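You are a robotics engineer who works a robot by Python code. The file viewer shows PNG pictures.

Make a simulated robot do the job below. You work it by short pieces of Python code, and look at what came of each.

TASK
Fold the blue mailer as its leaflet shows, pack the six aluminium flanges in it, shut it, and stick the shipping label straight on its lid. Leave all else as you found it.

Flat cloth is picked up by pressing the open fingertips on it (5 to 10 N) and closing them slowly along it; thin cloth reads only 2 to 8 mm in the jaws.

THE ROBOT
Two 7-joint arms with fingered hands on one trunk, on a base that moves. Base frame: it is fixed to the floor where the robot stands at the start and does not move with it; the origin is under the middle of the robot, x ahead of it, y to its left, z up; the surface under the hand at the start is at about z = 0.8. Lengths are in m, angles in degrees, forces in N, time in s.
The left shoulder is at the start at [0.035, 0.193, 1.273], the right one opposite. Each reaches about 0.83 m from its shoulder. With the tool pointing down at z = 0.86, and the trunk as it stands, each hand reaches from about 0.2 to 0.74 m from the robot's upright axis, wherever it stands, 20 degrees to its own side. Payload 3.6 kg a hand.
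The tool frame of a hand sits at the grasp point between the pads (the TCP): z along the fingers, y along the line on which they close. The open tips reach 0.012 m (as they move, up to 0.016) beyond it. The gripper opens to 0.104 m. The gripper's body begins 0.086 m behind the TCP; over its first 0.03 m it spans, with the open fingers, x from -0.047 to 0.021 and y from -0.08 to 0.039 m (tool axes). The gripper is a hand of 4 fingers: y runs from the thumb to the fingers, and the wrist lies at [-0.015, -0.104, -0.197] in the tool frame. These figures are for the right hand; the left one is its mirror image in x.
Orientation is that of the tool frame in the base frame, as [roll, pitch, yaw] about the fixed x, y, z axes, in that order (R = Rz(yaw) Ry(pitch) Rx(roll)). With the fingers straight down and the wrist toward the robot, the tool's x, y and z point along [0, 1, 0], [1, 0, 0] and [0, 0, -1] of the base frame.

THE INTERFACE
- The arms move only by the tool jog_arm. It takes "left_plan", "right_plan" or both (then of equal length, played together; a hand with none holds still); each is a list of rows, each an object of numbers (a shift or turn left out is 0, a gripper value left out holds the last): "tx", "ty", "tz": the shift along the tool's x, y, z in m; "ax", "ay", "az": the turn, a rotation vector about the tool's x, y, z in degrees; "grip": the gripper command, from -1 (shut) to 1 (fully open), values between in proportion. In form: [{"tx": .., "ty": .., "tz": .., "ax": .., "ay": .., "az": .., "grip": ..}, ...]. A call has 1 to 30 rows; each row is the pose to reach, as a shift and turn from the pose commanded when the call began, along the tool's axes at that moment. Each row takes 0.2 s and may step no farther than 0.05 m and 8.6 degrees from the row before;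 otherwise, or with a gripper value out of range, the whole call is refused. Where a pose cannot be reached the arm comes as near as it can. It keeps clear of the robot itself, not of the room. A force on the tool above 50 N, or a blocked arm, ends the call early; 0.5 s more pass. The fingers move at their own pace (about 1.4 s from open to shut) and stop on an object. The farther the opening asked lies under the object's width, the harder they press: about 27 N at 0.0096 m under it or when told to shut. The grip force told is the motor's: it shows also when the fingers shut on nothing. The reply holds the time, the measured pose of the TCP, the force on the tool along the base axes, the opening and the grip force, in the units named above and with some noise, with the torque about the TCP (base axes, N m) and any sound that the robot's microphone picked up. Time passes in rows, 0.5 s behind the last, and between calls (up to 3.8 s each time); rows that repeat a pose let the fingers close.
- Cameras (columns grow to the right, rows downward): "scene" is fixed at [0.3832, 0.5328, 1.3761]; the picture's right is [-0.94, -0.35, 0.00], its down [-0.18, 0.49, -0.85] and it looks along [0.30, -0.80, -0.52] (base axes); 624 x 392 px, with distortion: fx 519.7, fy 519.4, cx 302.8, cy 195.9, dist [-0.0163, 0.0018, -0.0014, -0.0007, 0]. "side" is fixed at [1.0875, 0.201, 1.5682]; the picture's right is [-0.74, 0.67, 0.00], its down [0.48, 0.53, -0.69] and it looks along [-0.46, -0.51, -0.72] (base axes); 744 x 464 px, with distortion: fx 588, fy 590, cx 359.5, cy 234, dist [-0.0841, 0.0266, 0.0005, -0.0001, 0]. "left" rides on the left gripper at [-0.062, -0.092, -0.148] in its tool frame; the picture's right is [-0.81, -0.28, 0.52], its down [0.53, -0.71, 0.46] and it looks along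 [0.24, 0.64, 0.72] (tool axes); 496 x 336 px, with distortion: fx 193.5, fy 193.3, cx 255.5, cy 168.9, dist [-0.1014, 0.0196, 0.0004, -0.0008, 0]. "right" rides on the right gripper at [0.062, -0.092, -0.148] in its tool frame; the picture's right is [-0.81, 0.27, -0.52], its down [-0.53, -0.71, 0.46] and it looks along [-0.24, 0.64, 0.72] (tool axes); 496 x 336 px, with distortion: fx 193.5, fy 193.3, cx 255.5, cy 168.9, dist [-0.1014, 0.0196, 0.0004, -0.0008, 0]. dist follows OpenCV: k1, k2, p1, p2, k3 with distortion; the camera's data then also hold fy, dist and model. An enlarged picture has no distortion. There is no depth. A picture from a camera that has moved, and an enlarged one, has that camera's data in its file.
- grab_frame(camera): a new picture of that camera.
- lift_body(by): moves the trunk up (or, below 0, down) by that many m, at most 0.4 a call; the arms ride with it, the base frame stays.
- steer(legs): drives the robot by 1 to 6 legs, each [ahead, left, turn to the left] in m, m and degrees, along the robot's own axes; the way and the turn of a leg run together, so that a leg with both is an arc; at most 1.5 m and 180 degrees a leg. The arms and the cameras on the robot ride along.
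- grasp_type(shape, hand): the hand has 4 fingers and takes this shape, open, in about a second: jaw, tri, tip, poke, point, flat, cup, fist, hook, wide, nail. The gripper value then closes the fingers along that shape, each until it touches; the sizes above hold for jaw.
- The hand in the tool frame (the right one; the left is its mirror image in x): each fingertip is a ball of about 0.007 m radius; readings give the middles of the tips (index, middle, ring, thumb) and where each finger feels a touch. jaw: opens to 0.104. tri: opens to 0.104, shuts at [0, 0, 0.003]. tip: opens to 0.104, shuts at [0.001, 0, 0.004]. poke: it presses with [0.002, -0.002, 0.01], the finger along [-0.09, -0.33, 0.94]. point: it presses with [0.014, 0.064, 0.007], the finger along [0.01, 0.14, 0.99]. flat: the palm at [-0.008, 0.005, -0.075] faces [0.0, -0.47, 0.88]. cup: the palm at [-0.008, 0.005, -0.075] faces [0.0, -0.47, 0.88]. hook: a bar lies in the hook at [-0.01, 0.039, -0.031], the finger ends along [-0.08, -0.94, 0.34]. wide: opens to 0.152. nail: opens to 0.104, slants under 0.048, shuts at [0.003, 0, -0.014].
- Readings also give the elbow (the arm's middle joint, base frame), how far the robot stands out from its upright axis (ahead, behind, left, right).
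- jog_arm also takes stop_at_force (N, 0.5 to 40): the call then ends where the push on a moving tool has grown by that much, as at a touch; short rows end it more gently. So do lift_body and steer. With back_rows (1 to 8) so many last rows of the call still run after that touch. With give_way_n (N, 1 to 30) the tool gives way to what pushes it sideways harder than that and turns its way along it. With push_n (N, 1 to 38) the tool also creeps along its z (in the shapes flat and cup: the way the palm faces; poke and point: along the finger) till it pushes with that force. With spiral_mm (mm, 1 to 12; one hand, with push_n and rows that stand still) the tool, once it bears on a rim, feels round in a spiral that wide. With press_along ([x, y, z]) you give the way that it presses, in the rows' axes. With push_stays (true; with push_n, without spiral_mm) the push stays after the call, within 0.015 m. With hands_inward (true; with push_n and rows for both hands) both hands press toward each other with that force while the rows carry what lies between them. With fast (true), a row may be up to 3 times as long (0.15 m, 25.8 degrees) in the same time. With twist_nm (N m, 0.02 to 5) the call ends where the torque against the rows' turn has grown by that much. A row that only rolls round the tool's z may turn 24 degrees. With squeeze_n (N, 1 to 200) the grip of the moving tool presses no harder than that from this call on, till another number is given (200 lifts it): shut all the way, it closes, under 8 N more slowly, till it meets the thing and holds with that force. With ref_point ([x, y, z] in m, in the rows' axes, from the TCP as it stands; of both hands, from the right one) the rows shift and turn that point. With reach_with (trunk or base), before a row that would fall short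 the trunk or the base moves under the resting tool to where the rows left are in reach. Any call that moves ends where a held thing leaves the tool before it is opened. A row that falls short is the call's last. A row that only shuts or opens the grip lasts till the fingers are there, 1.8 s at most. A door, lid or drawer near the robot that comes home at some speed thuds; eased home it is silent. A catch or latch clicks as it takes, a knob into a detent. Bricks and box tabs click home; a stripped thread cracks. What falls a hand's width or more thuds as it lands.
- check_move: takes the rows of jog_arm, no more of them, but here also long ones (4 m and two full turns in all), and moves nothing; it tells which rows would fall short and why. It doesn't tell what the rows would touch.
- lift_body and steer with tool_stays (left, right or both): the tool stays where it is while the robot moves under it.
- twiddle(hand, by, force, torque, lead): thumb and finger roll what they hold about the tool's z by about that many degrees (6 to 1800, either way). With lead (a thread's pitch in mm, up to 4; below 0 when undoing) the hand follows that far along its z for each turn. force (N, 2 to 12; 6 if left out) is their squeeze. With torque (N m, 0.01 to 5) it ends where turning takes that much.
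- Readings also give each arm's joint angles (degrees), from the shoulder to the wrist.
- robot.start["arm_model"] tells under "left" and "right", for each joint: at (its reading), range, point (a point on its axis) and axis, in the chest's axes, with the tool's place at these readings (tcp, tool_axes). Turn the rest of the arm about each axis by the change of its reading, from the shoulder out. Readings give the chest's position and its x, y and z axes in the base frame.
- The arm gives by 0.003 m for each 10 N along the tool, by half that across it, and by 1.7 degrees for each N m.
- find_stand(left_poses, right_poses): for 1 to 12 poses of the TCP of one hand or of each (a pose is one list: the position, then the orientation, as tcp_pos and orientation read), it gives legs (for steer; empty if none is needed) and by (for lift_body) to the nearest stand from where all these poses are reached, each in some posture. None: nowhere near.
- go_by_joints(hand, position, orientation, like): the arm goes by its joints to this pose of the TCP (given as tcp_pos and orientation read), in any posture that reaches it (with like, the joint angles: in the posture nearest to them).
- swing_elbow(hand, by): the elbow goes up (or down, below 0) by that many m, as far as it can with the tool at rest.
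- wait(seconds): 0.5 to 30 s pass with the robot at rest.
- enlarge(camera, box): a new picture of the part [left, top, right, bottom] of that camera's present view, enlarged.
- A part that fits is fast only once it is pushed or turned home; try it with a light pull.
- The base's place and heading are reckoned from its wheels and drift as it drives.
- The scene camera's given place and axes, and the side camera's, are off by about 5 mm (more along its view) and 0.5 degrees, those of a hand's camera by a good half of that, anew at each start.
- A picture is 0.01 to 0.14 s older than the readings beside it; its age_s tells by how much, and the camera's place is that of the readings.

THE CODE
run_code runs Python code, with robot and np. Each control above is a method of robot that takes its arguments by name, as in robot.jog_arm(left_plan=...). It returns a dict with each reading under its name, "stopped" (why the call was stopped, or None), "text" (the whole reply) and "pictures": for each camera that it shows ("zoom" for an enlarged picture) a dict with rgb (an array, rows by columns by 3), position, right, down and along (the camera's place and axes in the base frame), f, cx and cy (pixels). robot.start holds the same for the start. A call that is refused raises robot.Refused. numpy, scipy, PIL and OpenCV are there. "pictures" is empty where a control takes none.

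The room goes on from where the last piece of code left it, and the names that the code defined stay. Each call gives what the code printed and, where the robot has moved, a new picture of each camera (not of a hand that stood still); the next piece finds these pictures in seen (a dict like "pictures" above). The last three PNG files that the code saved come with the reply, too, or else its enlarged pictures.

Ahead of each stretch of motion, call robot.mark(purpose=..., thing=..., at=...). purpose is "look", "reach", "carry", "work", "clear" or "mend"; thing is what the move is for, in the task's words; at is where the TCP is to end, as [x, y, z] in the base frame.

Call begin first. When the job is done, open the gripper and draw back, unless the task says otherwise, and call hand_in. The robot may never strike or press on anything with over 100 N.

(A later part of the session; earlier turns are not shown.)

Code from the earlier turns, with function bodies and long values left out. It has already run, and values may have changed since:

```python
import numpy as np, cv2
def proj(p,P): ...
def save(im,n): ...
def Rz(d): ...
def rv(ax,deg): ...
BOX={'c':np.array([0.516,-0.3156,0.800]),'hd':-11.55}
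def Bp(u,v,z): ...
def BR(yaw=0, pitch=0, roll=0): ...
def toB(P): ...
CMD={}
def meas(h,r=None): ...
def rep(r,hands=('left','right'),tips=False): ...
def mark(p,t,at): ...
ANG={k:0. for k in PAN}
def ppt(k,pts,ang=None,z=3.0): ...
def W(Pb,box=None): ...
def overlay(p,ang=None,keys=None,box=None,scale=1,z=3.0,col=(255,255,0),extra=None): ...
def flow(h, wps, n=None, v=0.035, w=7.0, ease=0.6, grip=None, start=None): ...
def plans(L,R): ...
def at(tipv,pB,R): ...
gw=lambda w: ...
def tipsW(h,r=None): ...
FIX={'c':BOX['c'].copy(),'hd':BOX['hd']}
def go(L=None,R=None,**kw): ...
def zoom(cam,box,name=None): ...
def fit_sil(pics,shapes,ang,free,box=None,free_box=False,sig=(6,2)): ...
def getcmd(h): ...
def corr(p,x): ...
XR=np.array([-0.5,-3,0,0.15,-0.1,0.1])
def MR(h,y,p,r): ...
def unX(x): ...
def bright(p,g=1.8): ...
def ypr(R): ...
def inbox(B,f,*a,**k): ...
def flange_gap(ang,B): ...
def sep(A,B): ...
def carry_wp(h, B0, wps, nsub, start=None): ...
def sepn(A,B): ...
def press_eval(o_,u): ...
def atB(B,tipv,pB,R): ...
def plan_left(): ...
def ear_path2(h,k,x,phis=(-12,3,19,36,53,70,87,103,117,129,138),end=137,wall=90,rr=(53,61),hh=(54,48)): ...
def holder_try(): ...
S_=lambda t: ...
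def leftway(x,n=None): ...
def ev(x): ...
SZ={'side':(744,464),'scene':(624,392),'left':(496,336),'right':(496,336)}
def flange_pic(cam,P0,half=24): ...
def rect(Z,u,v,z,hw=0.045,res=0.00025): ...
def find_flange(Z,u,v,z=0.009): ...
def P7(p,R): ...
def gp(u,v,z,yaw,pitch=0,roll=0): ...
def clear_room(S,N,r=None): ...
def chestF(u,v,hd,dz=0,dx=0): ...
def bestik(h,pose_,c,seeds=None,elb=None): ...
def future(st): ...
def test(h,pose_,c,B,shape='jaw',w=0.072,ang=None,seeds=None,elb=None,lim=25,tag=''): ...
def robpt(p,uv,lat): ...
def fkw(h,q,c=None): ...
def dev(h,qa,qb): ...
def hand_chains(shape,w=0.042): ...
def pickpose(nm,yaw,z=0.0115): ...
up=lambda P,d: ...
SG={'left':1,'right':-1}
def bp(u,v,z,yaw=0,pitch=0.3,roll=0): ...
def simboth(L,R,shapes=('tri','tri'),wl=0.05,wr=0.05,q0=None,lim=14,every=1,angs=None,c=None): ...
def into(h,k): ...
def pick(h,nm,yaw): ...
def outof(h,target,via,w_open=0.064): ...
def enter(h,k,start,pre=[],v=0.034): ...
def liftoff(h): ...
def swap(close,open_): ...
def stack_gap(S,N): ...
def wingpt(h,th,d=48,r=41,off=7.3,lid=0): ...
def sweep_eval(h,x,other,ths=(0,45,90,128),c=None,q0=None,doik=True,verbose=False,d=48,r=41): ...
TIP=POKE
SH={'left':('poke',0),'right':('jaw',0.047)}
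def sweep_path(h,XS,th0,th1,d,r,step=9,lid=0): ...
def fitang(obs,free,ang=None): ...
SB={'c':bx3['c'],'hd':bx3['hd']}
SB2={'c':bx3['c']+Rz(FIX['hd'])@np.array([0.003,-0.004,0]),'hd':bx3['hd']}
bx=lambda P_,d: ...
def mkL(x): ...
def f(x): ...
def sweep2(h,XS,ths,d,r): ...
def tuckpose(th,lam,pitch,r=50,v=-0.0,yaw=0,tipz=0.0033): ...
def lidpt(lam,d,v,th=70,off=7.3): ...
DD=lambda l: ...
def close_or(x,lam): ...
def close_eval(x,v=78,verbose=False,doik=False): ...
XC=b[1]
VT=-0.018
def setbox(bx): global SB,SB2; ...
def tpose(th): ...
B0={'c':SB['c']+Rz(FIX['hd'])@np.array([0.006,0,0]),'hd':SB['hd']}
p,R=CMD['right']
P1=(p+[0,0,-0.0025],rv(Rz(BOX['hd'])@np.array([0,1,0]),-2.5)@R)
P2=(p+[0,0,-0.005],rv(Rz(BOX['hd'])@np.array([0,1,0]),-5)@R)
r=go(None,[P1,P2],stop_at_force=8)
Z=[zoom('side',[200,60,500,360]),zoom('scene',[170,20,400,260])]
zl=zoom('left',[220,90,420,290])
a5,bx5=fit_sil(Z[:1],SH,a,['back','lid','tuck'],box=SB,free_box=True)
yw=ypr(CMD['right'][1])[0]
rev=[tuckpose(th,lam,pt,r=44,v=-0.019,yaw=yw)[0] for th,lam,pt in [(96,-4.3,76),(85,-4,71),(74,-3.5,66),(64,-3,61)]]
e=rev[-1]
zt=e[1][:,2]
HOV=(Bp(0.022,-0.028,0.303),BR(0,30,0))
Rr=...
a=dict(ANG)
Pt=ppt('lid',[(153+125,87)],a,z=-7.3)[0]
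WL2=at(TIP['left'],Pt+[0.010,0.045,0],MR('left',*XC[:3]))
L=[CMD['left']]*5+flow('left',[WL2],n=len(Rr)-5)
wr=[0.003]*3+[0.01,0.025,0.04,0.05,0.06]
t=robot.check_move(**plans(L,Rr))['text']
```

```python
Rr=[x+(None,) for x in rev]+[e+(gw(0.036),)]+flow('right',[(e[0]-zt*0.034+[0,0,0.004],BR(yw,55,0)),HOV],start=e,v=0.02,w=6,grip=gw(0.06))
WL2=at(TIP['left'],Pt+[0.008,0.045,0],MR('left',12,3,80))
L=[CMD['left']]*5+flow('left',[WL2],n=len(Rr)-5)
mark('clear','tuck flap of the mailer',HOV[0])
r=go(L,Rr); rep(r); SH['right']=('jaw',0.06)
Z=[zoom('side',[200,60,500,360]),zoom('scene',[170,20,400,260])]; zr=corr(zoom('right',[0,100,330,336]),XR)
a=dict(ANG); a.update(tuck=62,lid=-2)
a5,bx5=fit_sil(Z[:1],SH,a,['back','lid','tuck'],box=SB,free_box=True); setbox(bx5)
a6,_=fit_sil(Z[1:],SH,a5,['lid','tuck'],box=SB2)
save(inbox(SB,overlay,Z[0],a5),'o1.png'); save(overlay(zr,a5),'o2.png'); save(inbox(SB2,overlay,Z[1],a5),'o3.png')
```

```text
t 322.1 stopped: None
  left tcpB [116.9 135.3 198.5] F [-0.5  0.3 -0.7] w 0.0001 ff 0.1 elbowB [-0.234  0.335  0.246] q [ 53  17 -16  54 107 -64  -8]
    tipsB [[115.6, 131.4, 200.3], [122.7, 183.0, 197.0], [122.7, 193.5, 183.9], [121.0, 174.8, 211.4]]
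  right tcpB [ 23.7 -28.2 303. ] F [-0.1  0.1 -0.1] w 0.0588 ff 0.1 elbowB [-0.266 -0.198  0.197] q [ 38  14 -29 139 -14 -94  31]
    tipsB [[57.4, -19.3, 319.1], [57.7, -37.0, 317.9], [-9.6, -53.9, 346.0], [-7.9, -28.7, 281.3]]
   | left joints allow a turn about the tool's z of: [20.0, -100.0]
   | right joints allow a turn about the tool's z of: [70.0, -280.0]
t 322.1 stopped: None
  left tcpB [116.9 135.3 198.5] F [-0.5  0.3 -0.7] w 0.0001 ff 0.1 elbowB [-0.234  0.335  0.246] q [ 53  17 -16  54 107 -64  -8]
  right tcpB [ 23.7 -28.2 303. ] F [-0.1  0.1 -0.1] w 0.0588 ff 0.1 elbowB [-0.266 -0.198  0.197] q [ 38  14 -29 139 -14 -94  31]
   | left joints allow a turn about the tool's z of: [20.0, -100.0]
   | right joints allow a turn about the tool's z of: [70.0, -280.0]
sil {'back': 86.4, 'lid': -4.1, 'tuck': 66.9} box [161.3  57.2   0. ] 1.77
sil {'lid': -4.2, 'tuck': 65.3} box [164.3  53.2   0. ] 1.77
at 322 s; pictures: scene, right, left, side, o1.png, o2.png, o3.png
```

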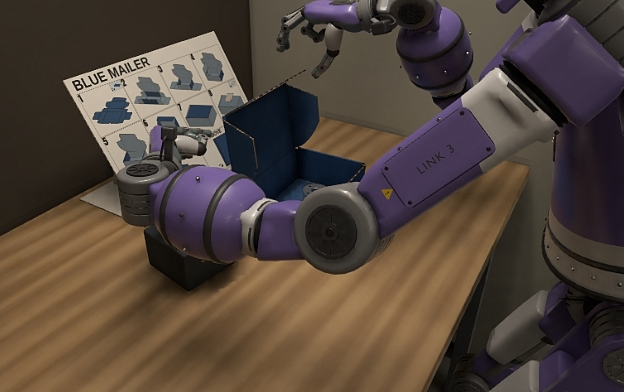

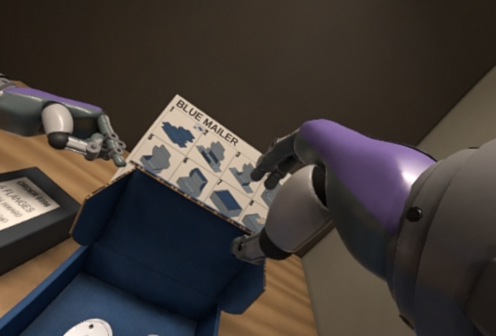

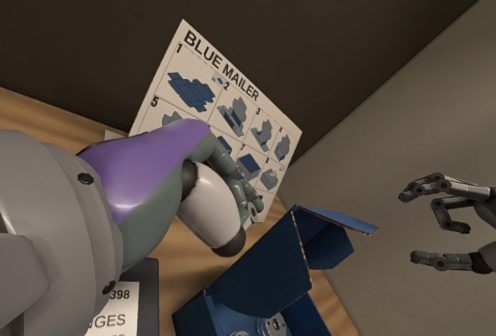

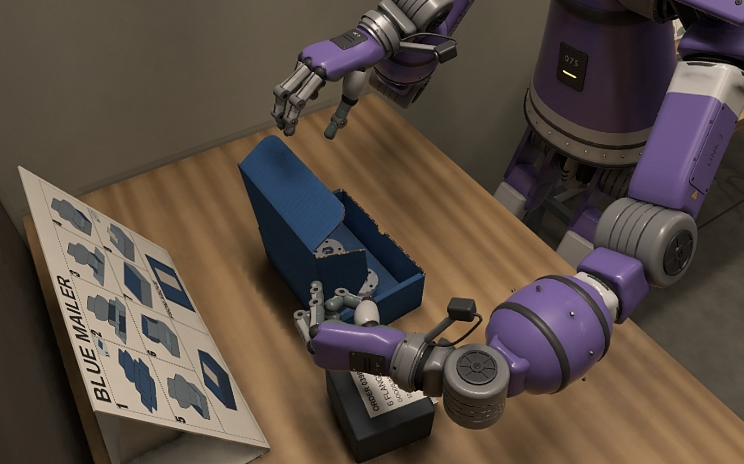

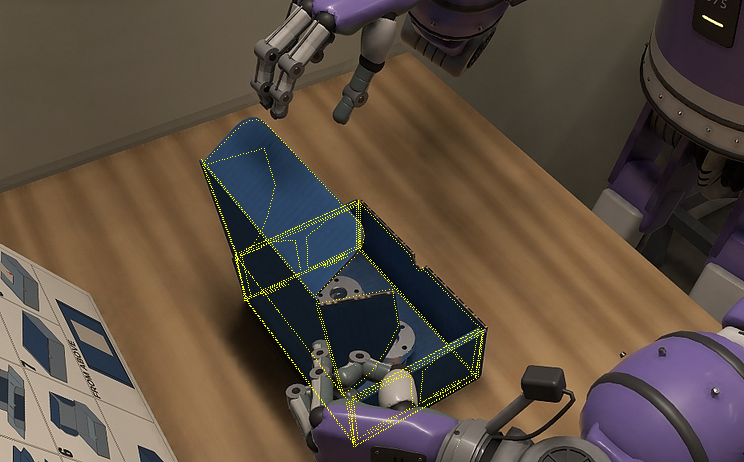

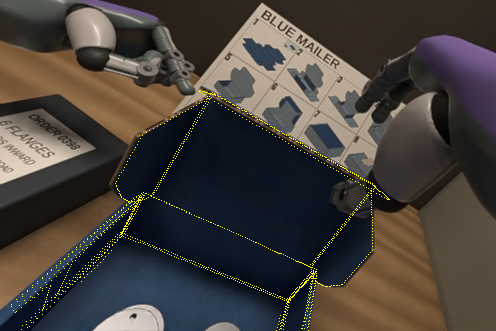

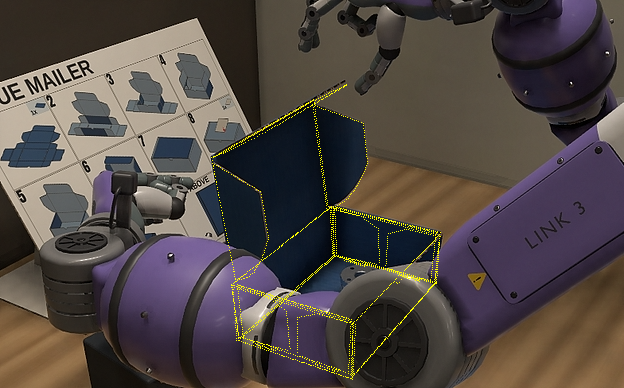

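```python
ANG.update(back=86.4,lid=-4.1,tuck=65.5)
for h in SG: getcmd(h)
XC2=np.array([12,3,80, 22,2,60, 24,3,38.])
def lidpose(lam,th=65.5,v=87,d=None,extra=0):
    a=dict(ANG); a.update(tuck=th)
    if lam<4: b=86.4+3.6*np.clip((lam+7.7)/11.7,0,1)
    else: b=90
    a.update(back=b,lid=lam+90-b)
    p=ppt('lid',[(153+(d or DD(lam)),v)],a,z=-7.3-extra)[0]
    return at(TIP['left'],p,MR('left',*close_or(XC2,lam))),a
WT=0.088; THB=np.array([0,-(WT/2+0.0073),0.0025]); VR=-0.030
def thumbpose(lam,th,r=50,pitch=22,extra=0):
    a=dict(ANG); a.update(back=90,lid=lam,tuck=th); p=ppt('tuck',[(302.5+r,VR*1000)],a,z=-7.3-extra)[0]
    return at(THB,p,BR(0,pitch,0)),a
s0=lidpose(-7.7,extra=6)[0]
hookL=flow('left',[bx(s0,[0.002,0.018,0]),s0],v=0.018)
lamA=[-4,2,8,14,20,26,32,38]
LA=hookL+[lidpose(l)[0] for l in lamA]; AA=[dict(ANG)]*len(hookL)+[lidpose(l)[1] for l in lamA]
RA=[CMD['right']+(gw(WT),)]*(len(LA)-5)+flow('right',[(Bp(-0.012,VR,0.272),BR(0,24,0))],n=5)
qa=simboth(LA,RA,shapes=('poke','tri'),wr=WT,angs=AA,lim=20)
stB=[(43,65.5,34),(48,65.5,16),(52,65.5,2),(54,73,0),(56,81,0),(58,89,0),(59.5,96,0),(61,102,0),(62,105,0)]
LB=[lidpose(l,t)[0] for l,t,e in stB]; RB=[thumbpose(l,t,extra=e)[0] for l,t,e in stB]; AB=[lidpose(l,t)[1] for l,t,e in stB]
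print()
qb=simboth(LB,RB,shapes=('poke','tri'),wr=WT,angs=AB,lim=20,q0=qa)
for l,t in [(60,100),(62,105),(64,105),(66,104),(70,103)]:
    a=dict(ANG); a.update(back=90,lid=l,tuck=t); print(l,t,(ppt('tuck',[(371.5,0)],a,z=0)*1000).round(1),(ppt('front',[(-151.5,50)],a,z=3)*1000).round(1))
```

```text
0 hh178 L [115 123 198] [ 54  16 -17  54 107 -64  -7] e0 elb [-85 376 248] lid/index2:12 wingL/index2:12 
        R [ 20 -27 303] [ 38  14 -29 139 -14 -95  31] e0 elb [-100 -151  198] 
1 hh165 L [117 104 198] [ 54  14 -18  54 106 -62  -7] e0 elb [-82 366 248] lid/index2:9 wingL/index2:12 
        R [ 20 -27 303] [ 38  14 -29 139 -14 -95  31] e0 elb [-100 -151  198] 
2 hh156 L [115  90 198] [ 53  13 -19  56 105 -61  -6] e0 elb [-84 362 244] wingL/thumb3:6 wingL/thumb2:6 lid/index2:7 
        R [ 20 -27 303] [ 38  14 -29 139 -14 -95  31] e0 elb [-100 -151  198] 
3 hh150 L [ 99  90 201] [ 50  15 -19  62 104 -59  -3] e0 elb [-101  369  233] lid/index2:1 wingL/thumb3:5 wingL/thumb2:5 
        R [ 20 -27 303] [ 38  14 -29 139 -14 -95  31] e0 elb [-100 -151  198] 
4 hh148 L [ 84  90 200] [ 47  16 -19  68 103 -59  -1] e0 elb [-115  377  226] lid/index2:1 wingL/thumb3:6 wingL/thumb2:6 
        R [ 20 -27 303] [ 38  14 -29 139 -14 -95  31] e0 elb [-100 -151  198] 
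5 hh152 L [ 71  90 195] [ 45  18 -20  72 102 -58   1] e0 elb [-124  383  222] lid/index2:1 wingL/thumb3:6 wingL/thumb2:6 
        R [ 20 -27 303] [ 38  14 -29 139 -14 -95  31] e0 elb [-100 -151  198] 
6 hh152 L [ 60  90 188] [ 44  19 -21  74 101 -58   1] e0 elb [-131  389  220] lid/index2:1 wingL/thumb3:6 wingL/thumb2:6 
        R [ 16 -27 299] [ 38  14 -29 139 -14 -95  31] e0 elb [-103 -151  196] 
7 hh152 L [ 51  90 180] [ 43  20 -22  76 100 -58   1] e0 elb [-137  394  219] lid/index2:1 wingL/thumb3:6 wingL/thumb2:6 
        R [  8 -28 292] [ 37  14 -29 140 -14 -97  31] e0 elb [-107 -152  194] 
8 hh153 L [ 42  90 172] [ 42  21 -23  77  98 -59   1] e0 elb [-141  397  218] lid/index2:1 wingL/thumb3:6 wingL/thumb2:6 
        R [  0 -29 284] [ 36  14 -30 141 -14 -98  31] e0 elb [-113 -152  191] 
9 hh154 L [ 36  90 163] [ 42  22 -24  78  97 -59   1] e0 elb [-144  400  218] lid/index2:1 wingL/thumb3:7 wingL/thumb2:7 
        R [ -7 -30 276] [ 35  14 -30 141 -14 -99  31] e0 elb [-118 -153  189] 
10 hh158 L [ 30  90 154] [ 42  22 -24  79  96 -59   0] e0 elb [-146  402  218] lid/index2:1 wingL/thumb3:8 wingL/thumb2:8 
        R [-12 -30 272] [  34   14  -30  142  -14 -100   31] e0 elb [-121 -153  188] 

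0 hh134 L [ 27  90 146] [ 42  23 -25  79  95 -59  -1] e0 elb [-146  403  218] lid/index2:1 wingL/thumb3:10 wingL/thumb2:10 
        R [-39 -30 233] [ 26  17 -33 144 -18 -96  35] e0 elb [-162 -169  176] 
1 hh120 L [ 25  90 139] [ 42  23 -26  78  94 -59  -2] e0 elb [-146  404  219] lid/index2:1 wingL/thumb3:12 wingL/thumb2:12 
        R [-43 -30 202] [ 21  19 -34 141 -20 -89  38] e0 elb [-188 -183  174] tuck/thumb3:16
2 hh110 L [ 23  90 133] [ 42  23 -27  78  93 -59  -2] e0 elb [-145  404  220] lid/index2:1 lid/thumb3:13 lid/thumb2:13 
        R [-44 -30 178] [ 18  20 -35 139 -22 -84  41] e0 elb [-204 -192  174] tuck/thumb3:2
3 hh105 L [ 23  90 130] [ 42  23 -27  78  93 -60  -3] e0 elb [-144  404  220] lid/index2:1 wingL/index2:14 lid/thumb3:14 
        R [-43 -30 164] [ 16  21 -35 137 -23 -81  42] e0 elb [-211 -196  174] tuck/thumb3:0 tuck/thumb2:18
4 hh101 L [ 23  90 127] [ 42  23 -27  78  92 -59  -3] e0 elb [-144  405  220] lid/index2:1 wingL/index2:14 lid/thumb3:15 
        R [-41 -30 152] [ 15  21 -35 135 -24 -78  43] e0 elb [-215 -198  174] tuck/thumb3:0 lid/ring1:16 lid/ring2:16
5 hh98 L [ 22  90 124] [ 42  23 -28  79  91 -59  -3] e0 elb [-144  406  220] lid/index2:1 wingL/index2:14 lid/thumb3:15 
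        R [-38 -30 141] [ 15  21 -35 133 -24 -76  45] e0 elb [-218 -200  175] tuck/thumb3:-0 lid/ring1:10 lid/ring2:10
6 hh96 L [ 22  90 122] [ 42  23 -28  79  90 -59  -3] e0 elb [-145  406  221] lid/index2:1 wingL/index2:14 lid/thumb3:16 
        R [-34 -30 133] [ 15  22 -35 131 -24 -74  45] e0 elb [-219 -200  175] tuck/thumb3:0 lid/ring1:8 lid/ring2:8
7 hh95 L [ 22  90 120] [ 42  24 -28  79  90 -58  -2] e0 elb [-145  407  221] lid/index2:1 wingL/index2:14 lid/thumb3:17 
        R [-30 -30 126] [ 15  22 -35 130 -24 -73  46] e0 elb [-218 -200  175] tuck/thumb3:0 lid/ring1:8 lid/ring2:8
8 hh94 L [ 21  90 119] [ 42  24 -29  80  89 -58  -2] e0 elb [-145  407  221] lid/index2:1 wingL/index2:14 lid/thumb3:17 
        R [-28 -30 122] [ 15  22 -35 129 -24 -72  46] e0 elb [-218 -200  175] tuck/thumb3:-0 tuck/thumb2:7 lid/ring1:8
60 100 [[-77.5   0.   87.9]] [[-78.1  50.   76. ]]
62 105 [[-72.    0.   80.8]] [[-78.1  50.   76. ]]
64 105 [[-72.    0.   75.6]] [[-78.1  50.   76. ]]
66 104 [[-73.    0.   70.6]] [[-78.1  50.   76. ]]
70 103 [[-73.4   0.   60.3]] [[-78.1  50.   76. ]]
at 322 s; pictures: scene, side
```

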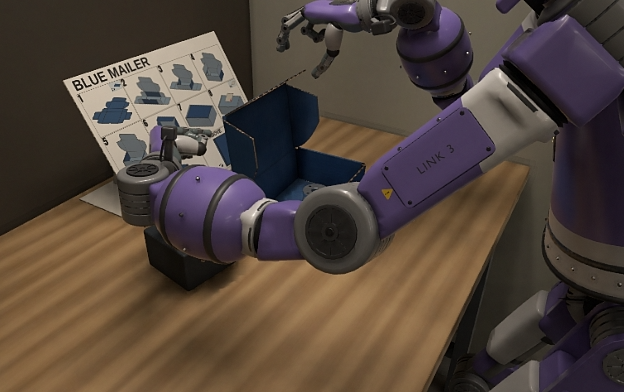

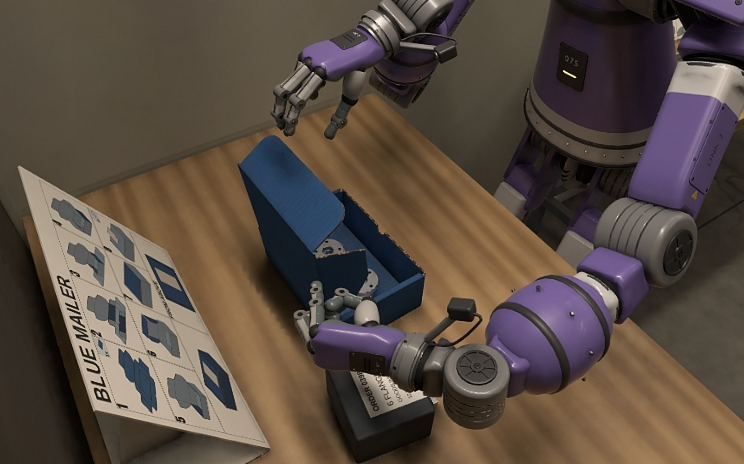

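```python
VR=-0.022
RA=[CMD['right']+(gw(WT),)]*(len(LA)-5)+flow('right',[(Bp(-0.004,VR,0.268),BR(0,20,0))],n=5)
mark('work','lid of the mailer',LA[-1][0])
r=go(LA,RA); rep(r); SH['right']=('jaw',WT)
Z=[zoom('side',[220,120,500,380]),zoom('scene',[190,60,400,270])]; zl=zoom('left',[220,130,460,336]); zr=corr(zoom('right',[0,100,330,336]),XR)
```

```text
t 324.8 stopped: None
  left tcpB [ 30.1  90.6 155.2] F [ 0.1 -0.2  1. ] w 0.0001 ff 0.0 elbowB [-0.295  0.357  0.216] q [ 42  23 -25  79  97 -58   0]
    tipsB [[27.2, 88.1, 156.7], [40.6, 136.5, 165.1], [42.3, 149.7, 154.8], [36.6, 126.3, 176.7]]
  right tcpB [ -4.6 -23.2 268.8] F [ 0.7 -0.5  0. ] w 0.0877 ff 0.0 elbowB [-0.271 -0.192  0.192] q [  38   12  -30  138  -11 -103   31]
    tipsB [[44.2, -13.5, 282.6], [44.5, -32.3, 283.4], [-29.6, -48.6, 317.2], [-52.3, -24.1, 247.7]]
   | left_touch: [[-0.0036, -0.0063, 0.006], -, -, -]
   | left joints allow a turn about the tool's z of: [50.0, -140.0]
   | right joints allow a turn about the tool's z of: [60.0, -270.0]
t 324.8 stopped: None
  left tcpB [ 30.1  90.6 155.2] F [ 0.1 -0.2  1. ] w 0.0001 ff 0.0 elbowB [-0.295  0.357  0.216] q [ 42  23 -25  79  97 -58   0]
  right tcpB [ -4.6 -23.2 268.8] F [ 0.7 -0.5  0. ] w 0.0877 ff 0.0 elbowB [-0.271 -0.192  0.192] q [  38   12  -30  138  -11 -103   31]
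   | left_touch: [[-0.0036, -0.0063, 0.006], -, -, -]
   | left joints allow a turn about the tool's z of: [50.0, -140.0]
   | right joints allow a turn about the tool's z of: [60.0, -270.0]
at 325 s; pictures: scene, right, left, side, 827_zoom.png, 828_zoom.png, 829_zoom.png
```

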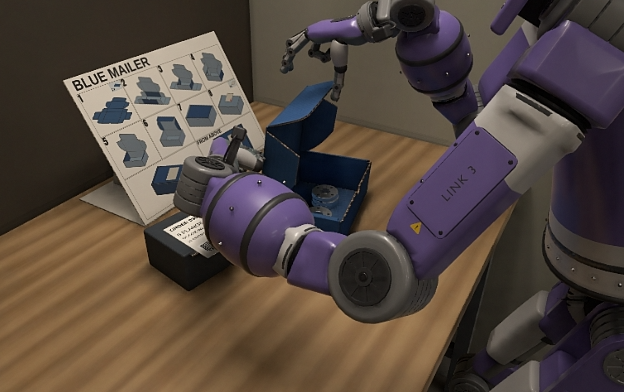

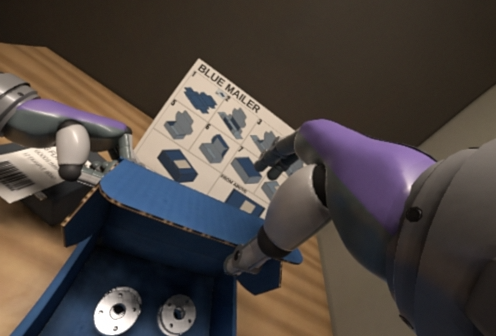

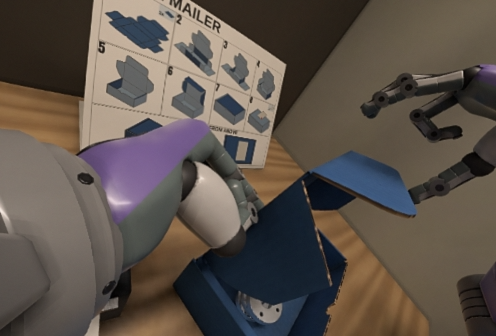

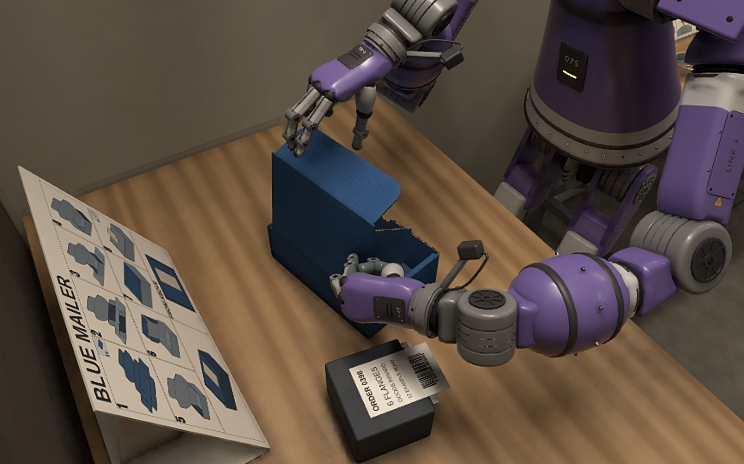

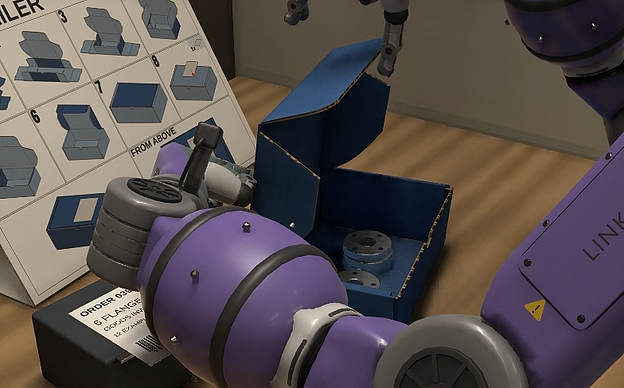

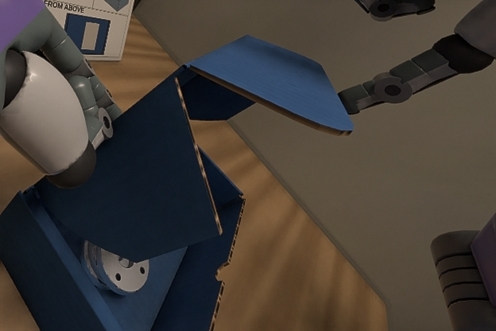

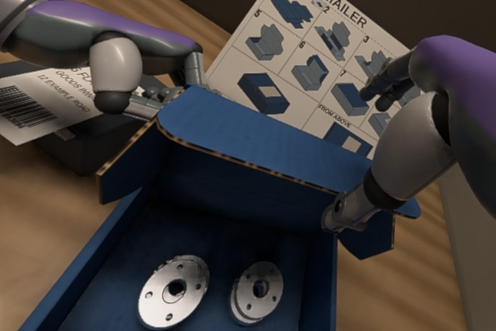

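```python
a=dict(ANG); a.update(back=90,lid=22,tuck=66)
B0={'c':SB['c']+Rz(FIX['hd'])@np.array([-0.018,0,0]),'hd':SB['hd']+6}
a5,bx5=fit_sil(Z[:1],SH,a,['back','lid','tuck'],box=B0,free_box=True,sig=(10,5,2)); setbox(bx5)
a7,bx7=fit_sil([Z[0],zl,zr],SH,a5,['back','lid','tuck','wingL','wingR'],box=SB,free_box=True)
save(inbox(SB,overlay,Z[0],a5),'o1.png'); save(overlay(bright(zr,1.8),a5),'o2.png'); save(overlay(bright(zl,1.8),a5),'o3.png')
print((toB(tipsW('left')[0])*1000).round(1))
```

```text
sil {'back': 90.1, 'lid': 7.3, 'tuck': 64.2} box [133.7  50.4   0. ] 11.44
sil {'back': 87.9, 'lid': 11.5, 'tuck': 61.9, 'wingL': 82.8, 'wingR': 84.8} box [134.1  51.9   0. ] 11.84
[ 70.1  83.4 156.7]
at 325 s; pictures: o1.png, o2.png, o3.png
```

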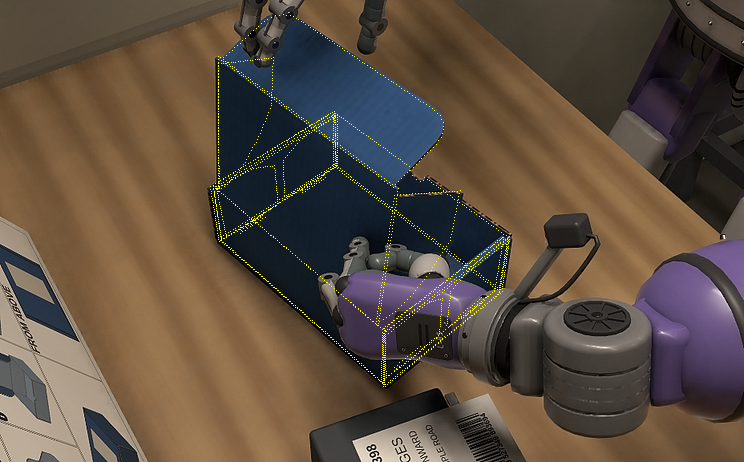

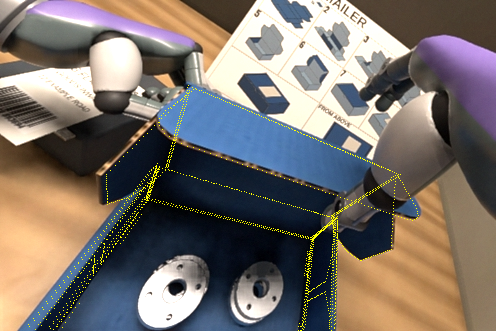

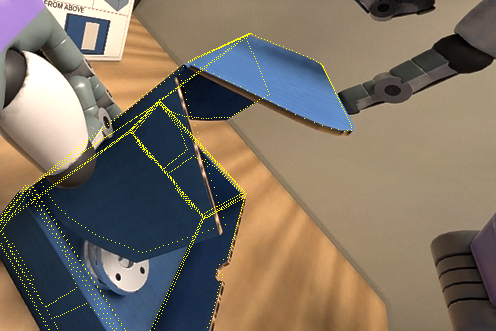

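```python
ANG.update(back=89.5,lid=8.5,tuck=64,wingL=82,wingR=84.5)
def pix(cam,Pb):
    p=robot.grab_frame(camera=cam)['pictures'][cam]; return proj(p,W(np.array([Pb])))[0]
ims=[]
for cam,Pb,hw in [('right',(0.066,0.111,0.085),24),('right',(0.066,-0.111,0.085),24),('left',(0.066,0.111,0.085),30),('scene',(0.066,-0.111,0.085),26)]:
    u,v=pix(cam,Pb); w_,h_=SZ[cam]; z_=zoom(cam,[max(0,u-hw*1.5),max(0,v-hw),min(w_,u+hw*1.5),min(h_,v+hw)]); ims.append(cv2.resize(bright(z_,3.0)['rgb'],(496,331)))
save(np.vstack([np.hstack(ims[:2]),np.hstack(ims[2:])]),'o1.png')
```

```text
at 325 s; pictures: o1.png
```

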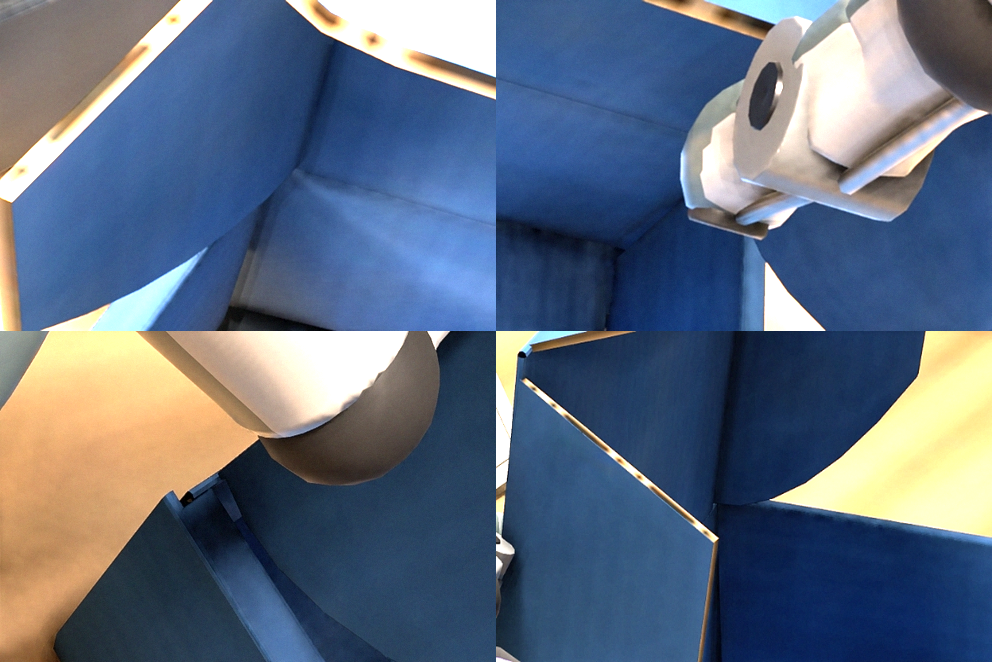

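```python
for h in SG: getcmd(h)
print((toB(tipsW('right'))*1000).round(0), ypr(CMD['right'][1]), ypr(CMD['left'][1]))
WT=0.088; VR=0.004; YR=-6
def thumbpose(lam,th,r=50,pitch=22,extra=0,yaw=None,w=None):
    a=dict(ANG); a.update(back=90,lid=lam,tuck=th); p=ppt('tuck',[(302.5+r,VR*1000)],a,z=-7.8-extra)[0]
    return at(np.array([0,-((w or WT)/2+0.0073),0.0025]),p,BR(YR if yaw is None else yaw,pitch,0)),a
XC2=np.array([4,3,74, 14,2,60, 16,3,38.])
DD=lambda l:np.interp(l,[0,55,65,90],[82,72,66,70])
t0_=thumbpose(8.5,64,14,20,extra=8)[0]
appr=flow('right',[(thumbpose(8.5,64,60,20,extra=22)[0]),t0_],v=0.026)
lam1=[9,13,17,21,25,29,33,37]
RA=appr+[thumbpose(l,np.interp(l,[9,20],[66,71]),14,np.interp(l,[9,37],[20,15]))[0] for l in lam1]
LA=[CMD['left']]*len(appr)+[lidpose(max(l-1,8.5),extra=min(4,(l-9)*0.5),v=85)[0] for l in lam1]
AA=[dict(ANG)]*len(appr)+[thumbpose(l,70)[1] for l in lam1]
qa=simboth(LA,RA,shapes=('poke','tri'),wr=WT,angs=AA,lim=20)
stB=[(42,71,14,13),(47,71,14,11),(52,71,15,10),(53,72,28,9),(54,74,40,9),(55.5,81,48,10),(57.5,89,50,13),(59.5,96,50,16),(61,102,50,19),(62,105,50,21)]
LB=[lidpose(l,t,v=85,extra=max(0,4-i*1.5))[0] for i,(l,t,r_,pt) in enumerate(stB)]; RB=[thumbpose(l,t,r_,pt)[0] for l,t,r_,pt in stB]; AB=[lidpose(l,t)[1] for l,t,r_,pt in stB]
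print(); qb=simboth(LB,RB,shapes=('poke','tri'),wr=WT,angs=AB,lim=20,q0=qa)
```

```text
[[ 70. -20. 283.]
 [ 67. -38. 283.]
 [ -9. -42. 317.]
 [-27. -14. 248.]] [-9.6698 20.      0.    ] [-28.5789   2.3091 -66.1818]
0 hh147 L [ 73  85 154] [ 42  23 -25  79  97 -58   0] e0 elb [-145  404  219] lid/index2:-4 wingL/thumb3:1 wingL/thumb2:1 
        R [ 34  -9 284] [  42   10  -30  136  -10 -105   30] e0 elb [ -86 -127  203] tuck/thumb3:9
1 hh141 L [ 73  85 154] [ 42  23 -25  79  97 -58   0] e0 elb [-145  404  219] lid/index2:-4 wingL/thumb3:1 wingL/thumb2:1 
        R [ 55  -1 293] [  45    9  -29  132   -7 -103   28] e0 elb [ -70 -118  212] 
2 hh124 L [ 73  85 154] [ 42  23 -25  79  97 -58   0] e0 elb [-145  404  219] lid/index2:-4 wingL/thumb3:1 wingL/thumb2:1 
        R [ 78  -1 283] [ 46   9 -29 126  -6 -98  28] e0 elb [ -67 -118  214] tuck/thumb3:19
3 hh108 L [ 73  85 154] [ 42  23 -25  79  97 -58   0] e0 elb [-145  404  219] lid/index2:-4 wingL/thumb3:1 wingL/thumb2:1 
        R [ 94  -1 266] [ 45   9 -29 122  -7 -93  29] e0 elb [ -71 -119  211] tuck/thumb3:8 lid/thumb3:15
4 hh103 L [ 75  89 158] [ 27  24 -22  96  82 -34  20] e0 elb [-217  405  192] wingL/thumb3:-0 wingL/thumb2:-0 lid/index2:2 
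        R [ 90  -1 258] [ 43   9 -29 123  -7 -92  30] e0 elb [ -78 -123  207] tuck/thumb3:1 lid/thumb3:9
5 hh104 L [ 72  89 157] [ 27  25 -23  97  81 -34  21] e0 elb [-217  408  193] wingL/thumb3:0 wingL/thumb2:0 lid/thumb3:3 
        R [ 78  -1 254] [ 42  10 -29 125  -7 -94  30] e0 elb [ -84 -125  203] tuck/thumb3:1 lid/thumb3:9
6 hh105 L [ 69  89 157] [ 27  25 -23  98  80 -35  22] e0 elb [-217  410  195] wingL/thumb3:1 wingL/thumb2:1 lid/thumb3:2 
        R [ 67  -1 249] [ 41  10 -29 127  -8 -95  30] e0 elb [ -91 -128  200] tuck/thumb3:1 lid/thumb3:9
7 hh105 L [ 64  89 155] [ 27  26 -23  99  79 -35  22] e0 elb [-219  413  195] wingL/thumb3:1 wingL/thumb2:1 lid/thumb3:2 
        R [ 57  -1 244] [ 39  10 -30 128  -8 -96  30] e0 elb [ -97 -131  196] tuck/thumb3:0 lid/thumb3:9
8 hh106 L [ 59  88 153] [ 26  26 -24 100  78 -36  23] e0 elb [-221  416  196] wingL/thumb3:2 wingL/thumb2:2 lid/thumb3:3 
        R [ 47  -1 238] [ 38  11 -30 130  -8 -96  30] e0 elb [-105 -133  193] tuck/thumb3:0 lid/thumb3:9
9 hh107 L [ 54  88 151] [ 26  27 -24 100  77 -36  24] e0 elb [-223  418  197] wingL/thumb3:3 wingL/thumb2:3 lid/thumb3:3 
        R [ 37  -1 232] [ 36  11 -30 131  -8 -97  31] e0 elb [-112 -137  190] tuck/thumb3:0 lid/thumb3:9
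10 hh107 L [ 49  88 149] [ 26  27 -24 101  76 -37  24] e0 elb [-224  420  198] wingL/thumb3:4 wingL/thumb2:4 lid/thumb3:5 
        R [ 28  -1 225] [ 34  12 -31 132  -9 -97  31] e0 elb [-120 -140  186] tuck/thumb3:0 lid/thumb3:9
11 hh103 L [ 45  88 146] [ 26  28 -25 102  75 -37  24] e0 elb [-225  422  198] wingL/thumb3:6 wingL/thumb2:6 lid/thumb3:6 
        R [ 19  -1 217] [ 33  12 -31 133  -9 -97  31] e0 elb [-128 -143  183] tuck/thumb3:0 lid/thumb3:9

0 hh97 L [ 38  88 141] [ 26  28 -25 102  74 -38  24] e0 elb [-227  424  199] lid/index2:5 lid/thumb3:7 lid/thumb2:7 
        R [ 10  -1 206] [ 31  13 -31 134  -9 -98  31] e0 elb [-136 -146  181] tuck/thumb3:0 lid/thumb3:9 tuck/thumb2:20
1 hh91 L [ 33  88 136] [ 25  29 -26 103  73 -38  24] e0 elb [-228  426  200] lid/index2:4 lid/thumb3:8 lid/thumb2:8 
        R [  1  -1 193] [ 30  13 -31 134  -8 -98  32] e0 elb [-144 -148  178] tuck/thumb3:1 lid/thumb3:9 tuck/thumb2:19
2 hh86 L [ 28  88 130] [ 25  29 -26 103  73 -39  24] e0 elb [-230  427  200] lid/index2:2 lid/thumb3:9 lid/thumb2:9 
        R [ -9  -1 181] [ 27  14 -31 134  -8 -97  32] e0 elb [-156 -154  175] tuck/thumb3:1 lid/thumb3:9 tuck/thumb2:17
3 hh79 L [ 26  88 128] [ 25  29 -26 103  73 -39  23] e0 elb [-230  428  200] lid/index2:1 lid/thumb3:9 lid/thumb2:9 
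        R [-21  -1 170] [ 25  15 -32 135  -9 -96  33] e0 elb [-168 -159  173] tuck/thumb3:1 tuck/thumb2:17 lid/thumb3:19
4 hh75 L [ 26  88 127] [ 25  29 -27 103  72 -39  23] e0 elb [-230  428  201] lid/index2:1 lid/thumb3:10 lid/thumb2:10 
        R [-31  -1 159] [ 22  16 -33 136 -10 -94  34] e0 elb [-182 -166  171] tuck/thumb3:1 tuck/thumb2:16
5 hh71 L [ 25  88 126] [ 25  29 -27 103  72 -39  24] e0 elb [-230  428  201] lid/index2:1 lid/thumb3:10 lid/thumb2:10 
        R [-36  -1 145] [ 19  17 -33 136 -12 -90  36] e0 elb [-197 -174  170] tuck/thumb3:1 lid/ring1:10 lid/ring2:10
6 hh70 L [ 24  88 123] [ 25  29 -27 103  70 -39  25] e0 elb [-230  428  201] lid/index2:1 lid/thumb3:11 lid/thumb2:11 
        R [-35  -1 135] [ 16  18 -35 135 -16 -85  38] e0 elb [-211 -183  170] tuck/thumb3:1 lid/ring1:6 lid/ring2:6
7 hh69 L [ 24  88 121] [ 25  30 -27 104  68 -40  25] e0 elb [-229  428  201] lid/index2:1 lid/thumb3:12 lid/thumb2:12 
        R [-33  -1 128] [ 14  19 -35 134 -19 -79  40] e0 elb [-222 -189  171] tuck/thumb3:1 lid/ring1:5 lid/ring2:5
8 hh69 L [ 23  88 119] [ 25  30 -28 104  67 -40  26] e0 elb [-229  428  201] lid/index2:1 lid/thumb3:13 lid/thumb2:13 
        R [-30  -1 124] [ 13  20 -36 133 -23 -75  42] e0 elb [-231 -194  172] tuck/thumb3:0 lid/ring1:6 lid/ring2:6
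9 hh69 L [ 23  88 118] [ 25  30 -28 104  66 -40  26] e0 elb [-229  428  201] lid/index2:1 lid/thumb3:13 lid/thumb2:13 
        R [-29  -1 122] [ 11  21 -37 132 -25 -72  43] e0 elb [-237 -196  173] tuck/thumb3:1 lid/ring1:6 lid/ring2:6
at 325 s; pictures: scene, side
```

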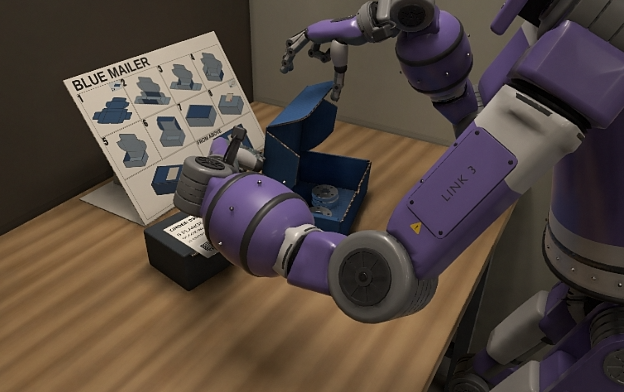

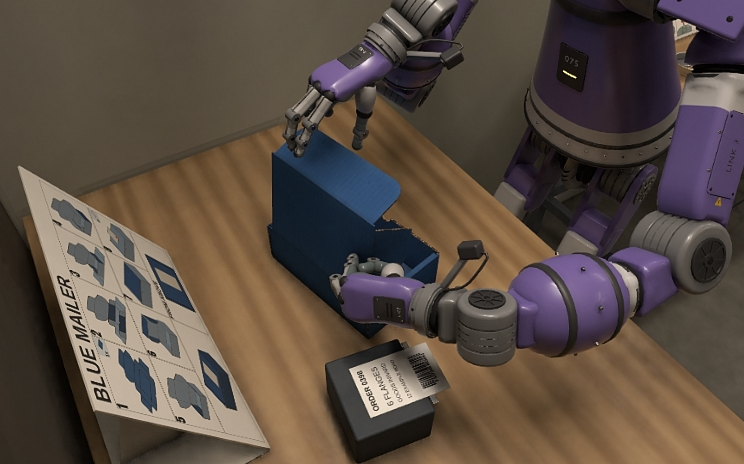

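```python
ANG.update(lid=10.5)
XC2=np.array([28,2.3,67, 24,2,60, 22,3,38.])
pr_=CMD['right']
t0_=thumbpose(10.5,64,15,20,extra=7)[0]
appr=flow('right',[(pr_[0]+Rz(BOX['hd'])@np.array([0.008,0.003,0.017]),pr_[1]),(thumbpose(10.5,64,45,20,extra=24)[0]),t0_],v=0.024)
mark('reach','lid of the mailer',t0_[0])
r=go(None,appr); rep(r,('right',))
lam1=[11,14,18,22,26,30,34,38]
RA=[thumbpose(l,np.interp(l,[11,20],[66,72]),15,np.interp(l,[10,38],[20,15]))[0] for l in lam1]
LA=[CMD['left']]*2+[lidpose(l-3,extra=3,v=85)[0] for l in lam1[2:]]
mark('work','lid of the mailer',RA[-1][0])
r=go(LA,RA,stop_at_force=9); rep(r)
Z=[zoom('side',[220,120,500,380]),zoom('scene',[190,60,400,270])]; zl=zoom('left',[180,130,460,336])
```

```text
t 327.0 stopped: None
  right tcpB [ 87.4  -2.1 264.4] F [-0.2 -0.2 -0.7] w 0.0877 ff 0.0 elbowB [-0.232 -0.14   0.216] q [ 45  11 -31 124  -6 -94  32]
    tipsB [[137.0, 2.4, 278.2], [135.3, -16.4, 279.0], [59.9, -24.7, 312.8], [39.9, 2.0, 243.3]]
   | left_touch: [-, -, -, [-0.0062, -0.0212, -0.0195]]
   | right joints allow a turn about the tool's z of: [70.0, -240.0]
t 327.0 stopped: None
  right tcpB [ 87.4  -2.1 264.4] F [-0.2 -0.2 -0.7] w 0.0877 ff 0.0 elbowB [-0.232 -0.14   0.216] q [ 45  11 -31 124  -6 -94  32]
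   | left_touch: [-, -, -, [-0.0062, -0.0212, -0.0195]]
   | right joints allow a turn about the tool's z of: [70.0, -240.0]
t 331.0 stopped: None
  left tcpB [ 45.4  88.6 147.6] F [3.4 0.1 3.3] w 0.0001 ff 0.0 elbowB [-0.234  0.423  0.21 ] q [ 35  27 -26  91  90 -52   8]
    tipsB [[46.3, 84.1, 148.2], [60.7, 132.3, 160.5], [64.1, 145.9, 151.1], [56.4, 121.0, 172.0]]
  right tcpB [ 16.5   0.7 214.5] F [-0.3 -0.2  3.4] w 0.0897 ff 0.0 elbowB [-0.293 -0.153  0.189] q [ 34  15 -34 134  -8 -97  35]
    tipsB [[67.0, 4.9, 224.0], [65.4, -13.8, 224.7], [-6.8, -22.4, 264.9], [-34.6, 6.1, 198.2]]
   | left_touch: [[-0.0012, -0.002, 0.006], -, -, -]
   | right_touch: [-, -, -, [0.0002, -0.0511, 0.0106]]
   | left joints allow a turn about the tool's z of: [80.0, -160.0]
   | right joints allow a turn about the tool's z of: [60.0, -260.0]
t 331.0 stopped: None
  left tcpB [ 45.4  88.6 147.6] F [3.4 0.1 3.3] w 0.0001 ff 0.0 elbowB [-0.234  0.423  0.21 ] q [ 35  27 -26  91  90 -52   8]
  right tcpB [ 16.5   0.7 214.5] F [-0.3 -0.2  3.4] w 0.0897 ff 0.0 elbowB [-0.293 -0.153  0.189] q [ 34  15 -34 134  -8 -97  35]
   | left_touch: [[-0.0012, -0.002, 0.006], -, -, -]
   | right_touch: [-, -, -, [0.0002, -0.0511, 0.0106]]
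   | left joints allow a turn about the tool's z of: [80.0, -160.0]
   | right joints allow a turn about the tool's z of: [60.0, -260.0]
at 331 s; pictures: scene, right, left, side, 844_zoom.png, 845_zoom.png, 846_zoom.png
```

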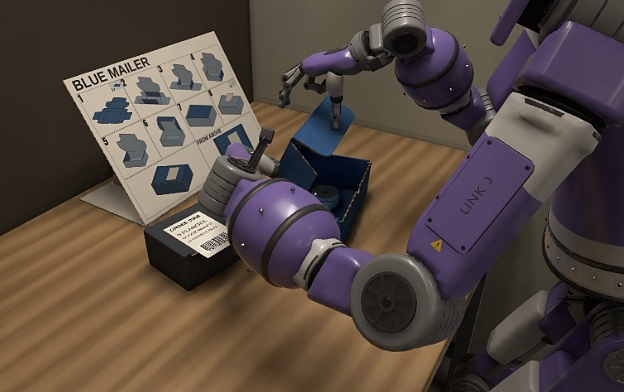

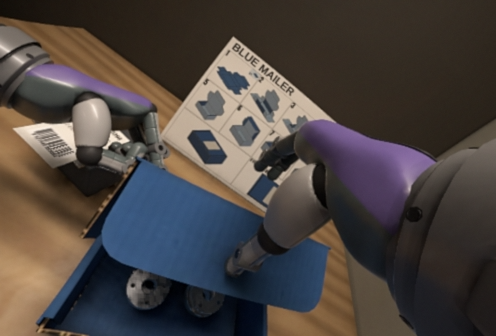

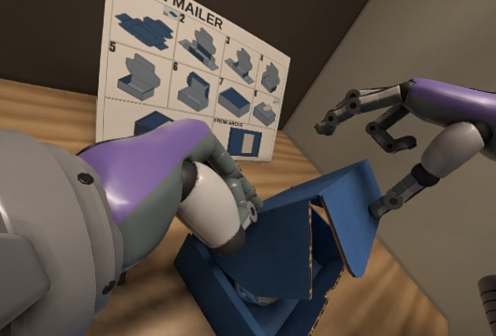

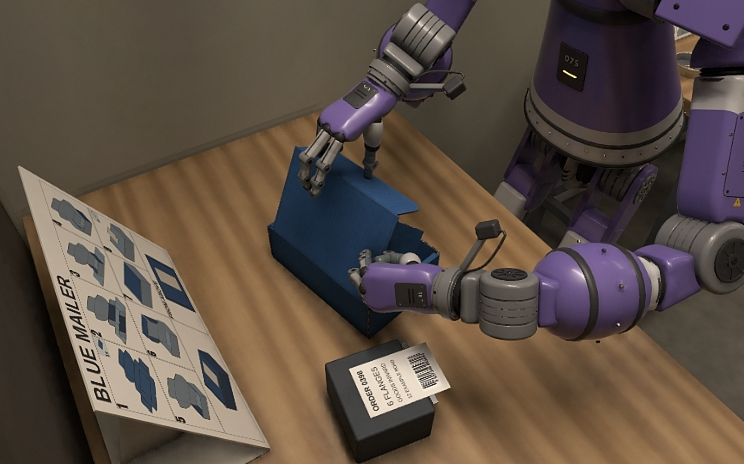

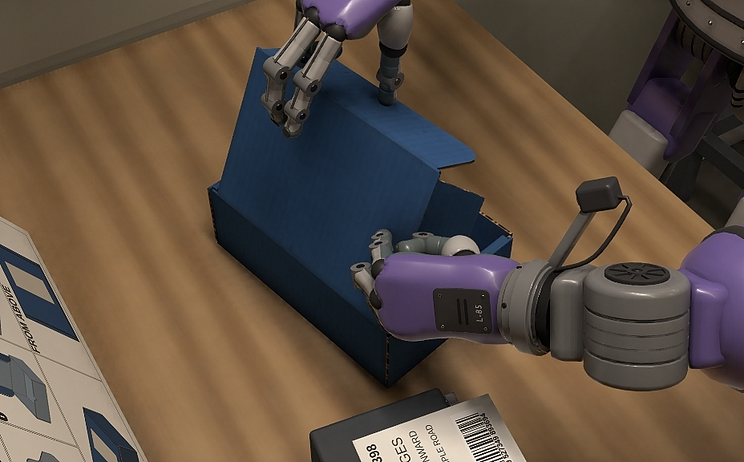

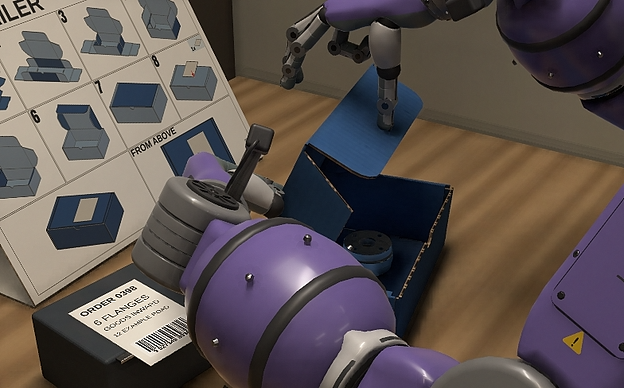

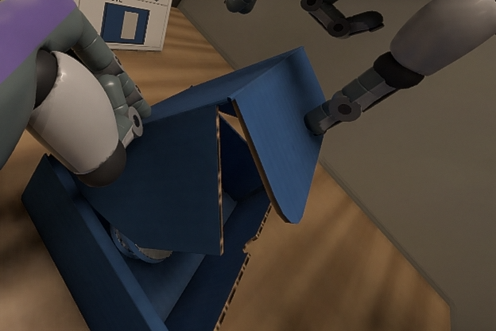

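```python
zr=corr(zoom('right',[40,130,350,336]),XR)
a=dict(ANG); a.update(back=90,lid=29,tuck=90,wingL=88,wingR=88)
a5,bx5=fit_sil(Z[:1],SH,a,['back','lid','tuck'],box=SB,free_box=True,sig=(10,5,2)); setbox(bx5)
a7,bx7=fit_sil([Z[0],zl,zr],SH,a5,['back','lid','tuck','wingL'],box=SB,free_box=True)
ims=[]
for cam,Pb,hw in [('right',(0.04,0.111,0.085),30),('side',(0.06,-0.111,0.085),22),('left',(0.045,0.111,0.085),40),('scene',(0.04,-0.111,0.085),26)]:
    u,v=pix(cam,Pb); w_,h_=SZ[cam]; z_=zoom(cam,[max(0,u-hw*1.5),max(0,v-hw),min(w_,u+hw*1.5),min(h_,v+hw)]); ims.append(cv2.resize(bright(z_,3.0)['rgb'],(496,331)))
save(np.vstack([np.hstack(ims[:2]),np.hstack(ims[2:])]),'o1.png')
save(overlay(bright(zl,1.8),a5),'o2.png'); save(inbox(SB,overlay,Z[0],a5),'o3.png')
print((toB(tipsW('left')[0])*1000).round(1),(toB(tipsW('right')[3])*1000).round(1))
```

```text
sil {'back': 89.5, 'lid': 25.8, 'tuck': 91.6} box [132.9  50.9   0. ] 11.97
sil {'back': 91.0, 'lid': 24.5, 'tuck': 92.5, 'wingL': 86.2} box [133.8  51.    0. ] 11.61
[ 47.8  83.  148.2] [-33.8   5.8 198.2]
at 331 s; pictures: o1.png, o2.png, o3.png
```

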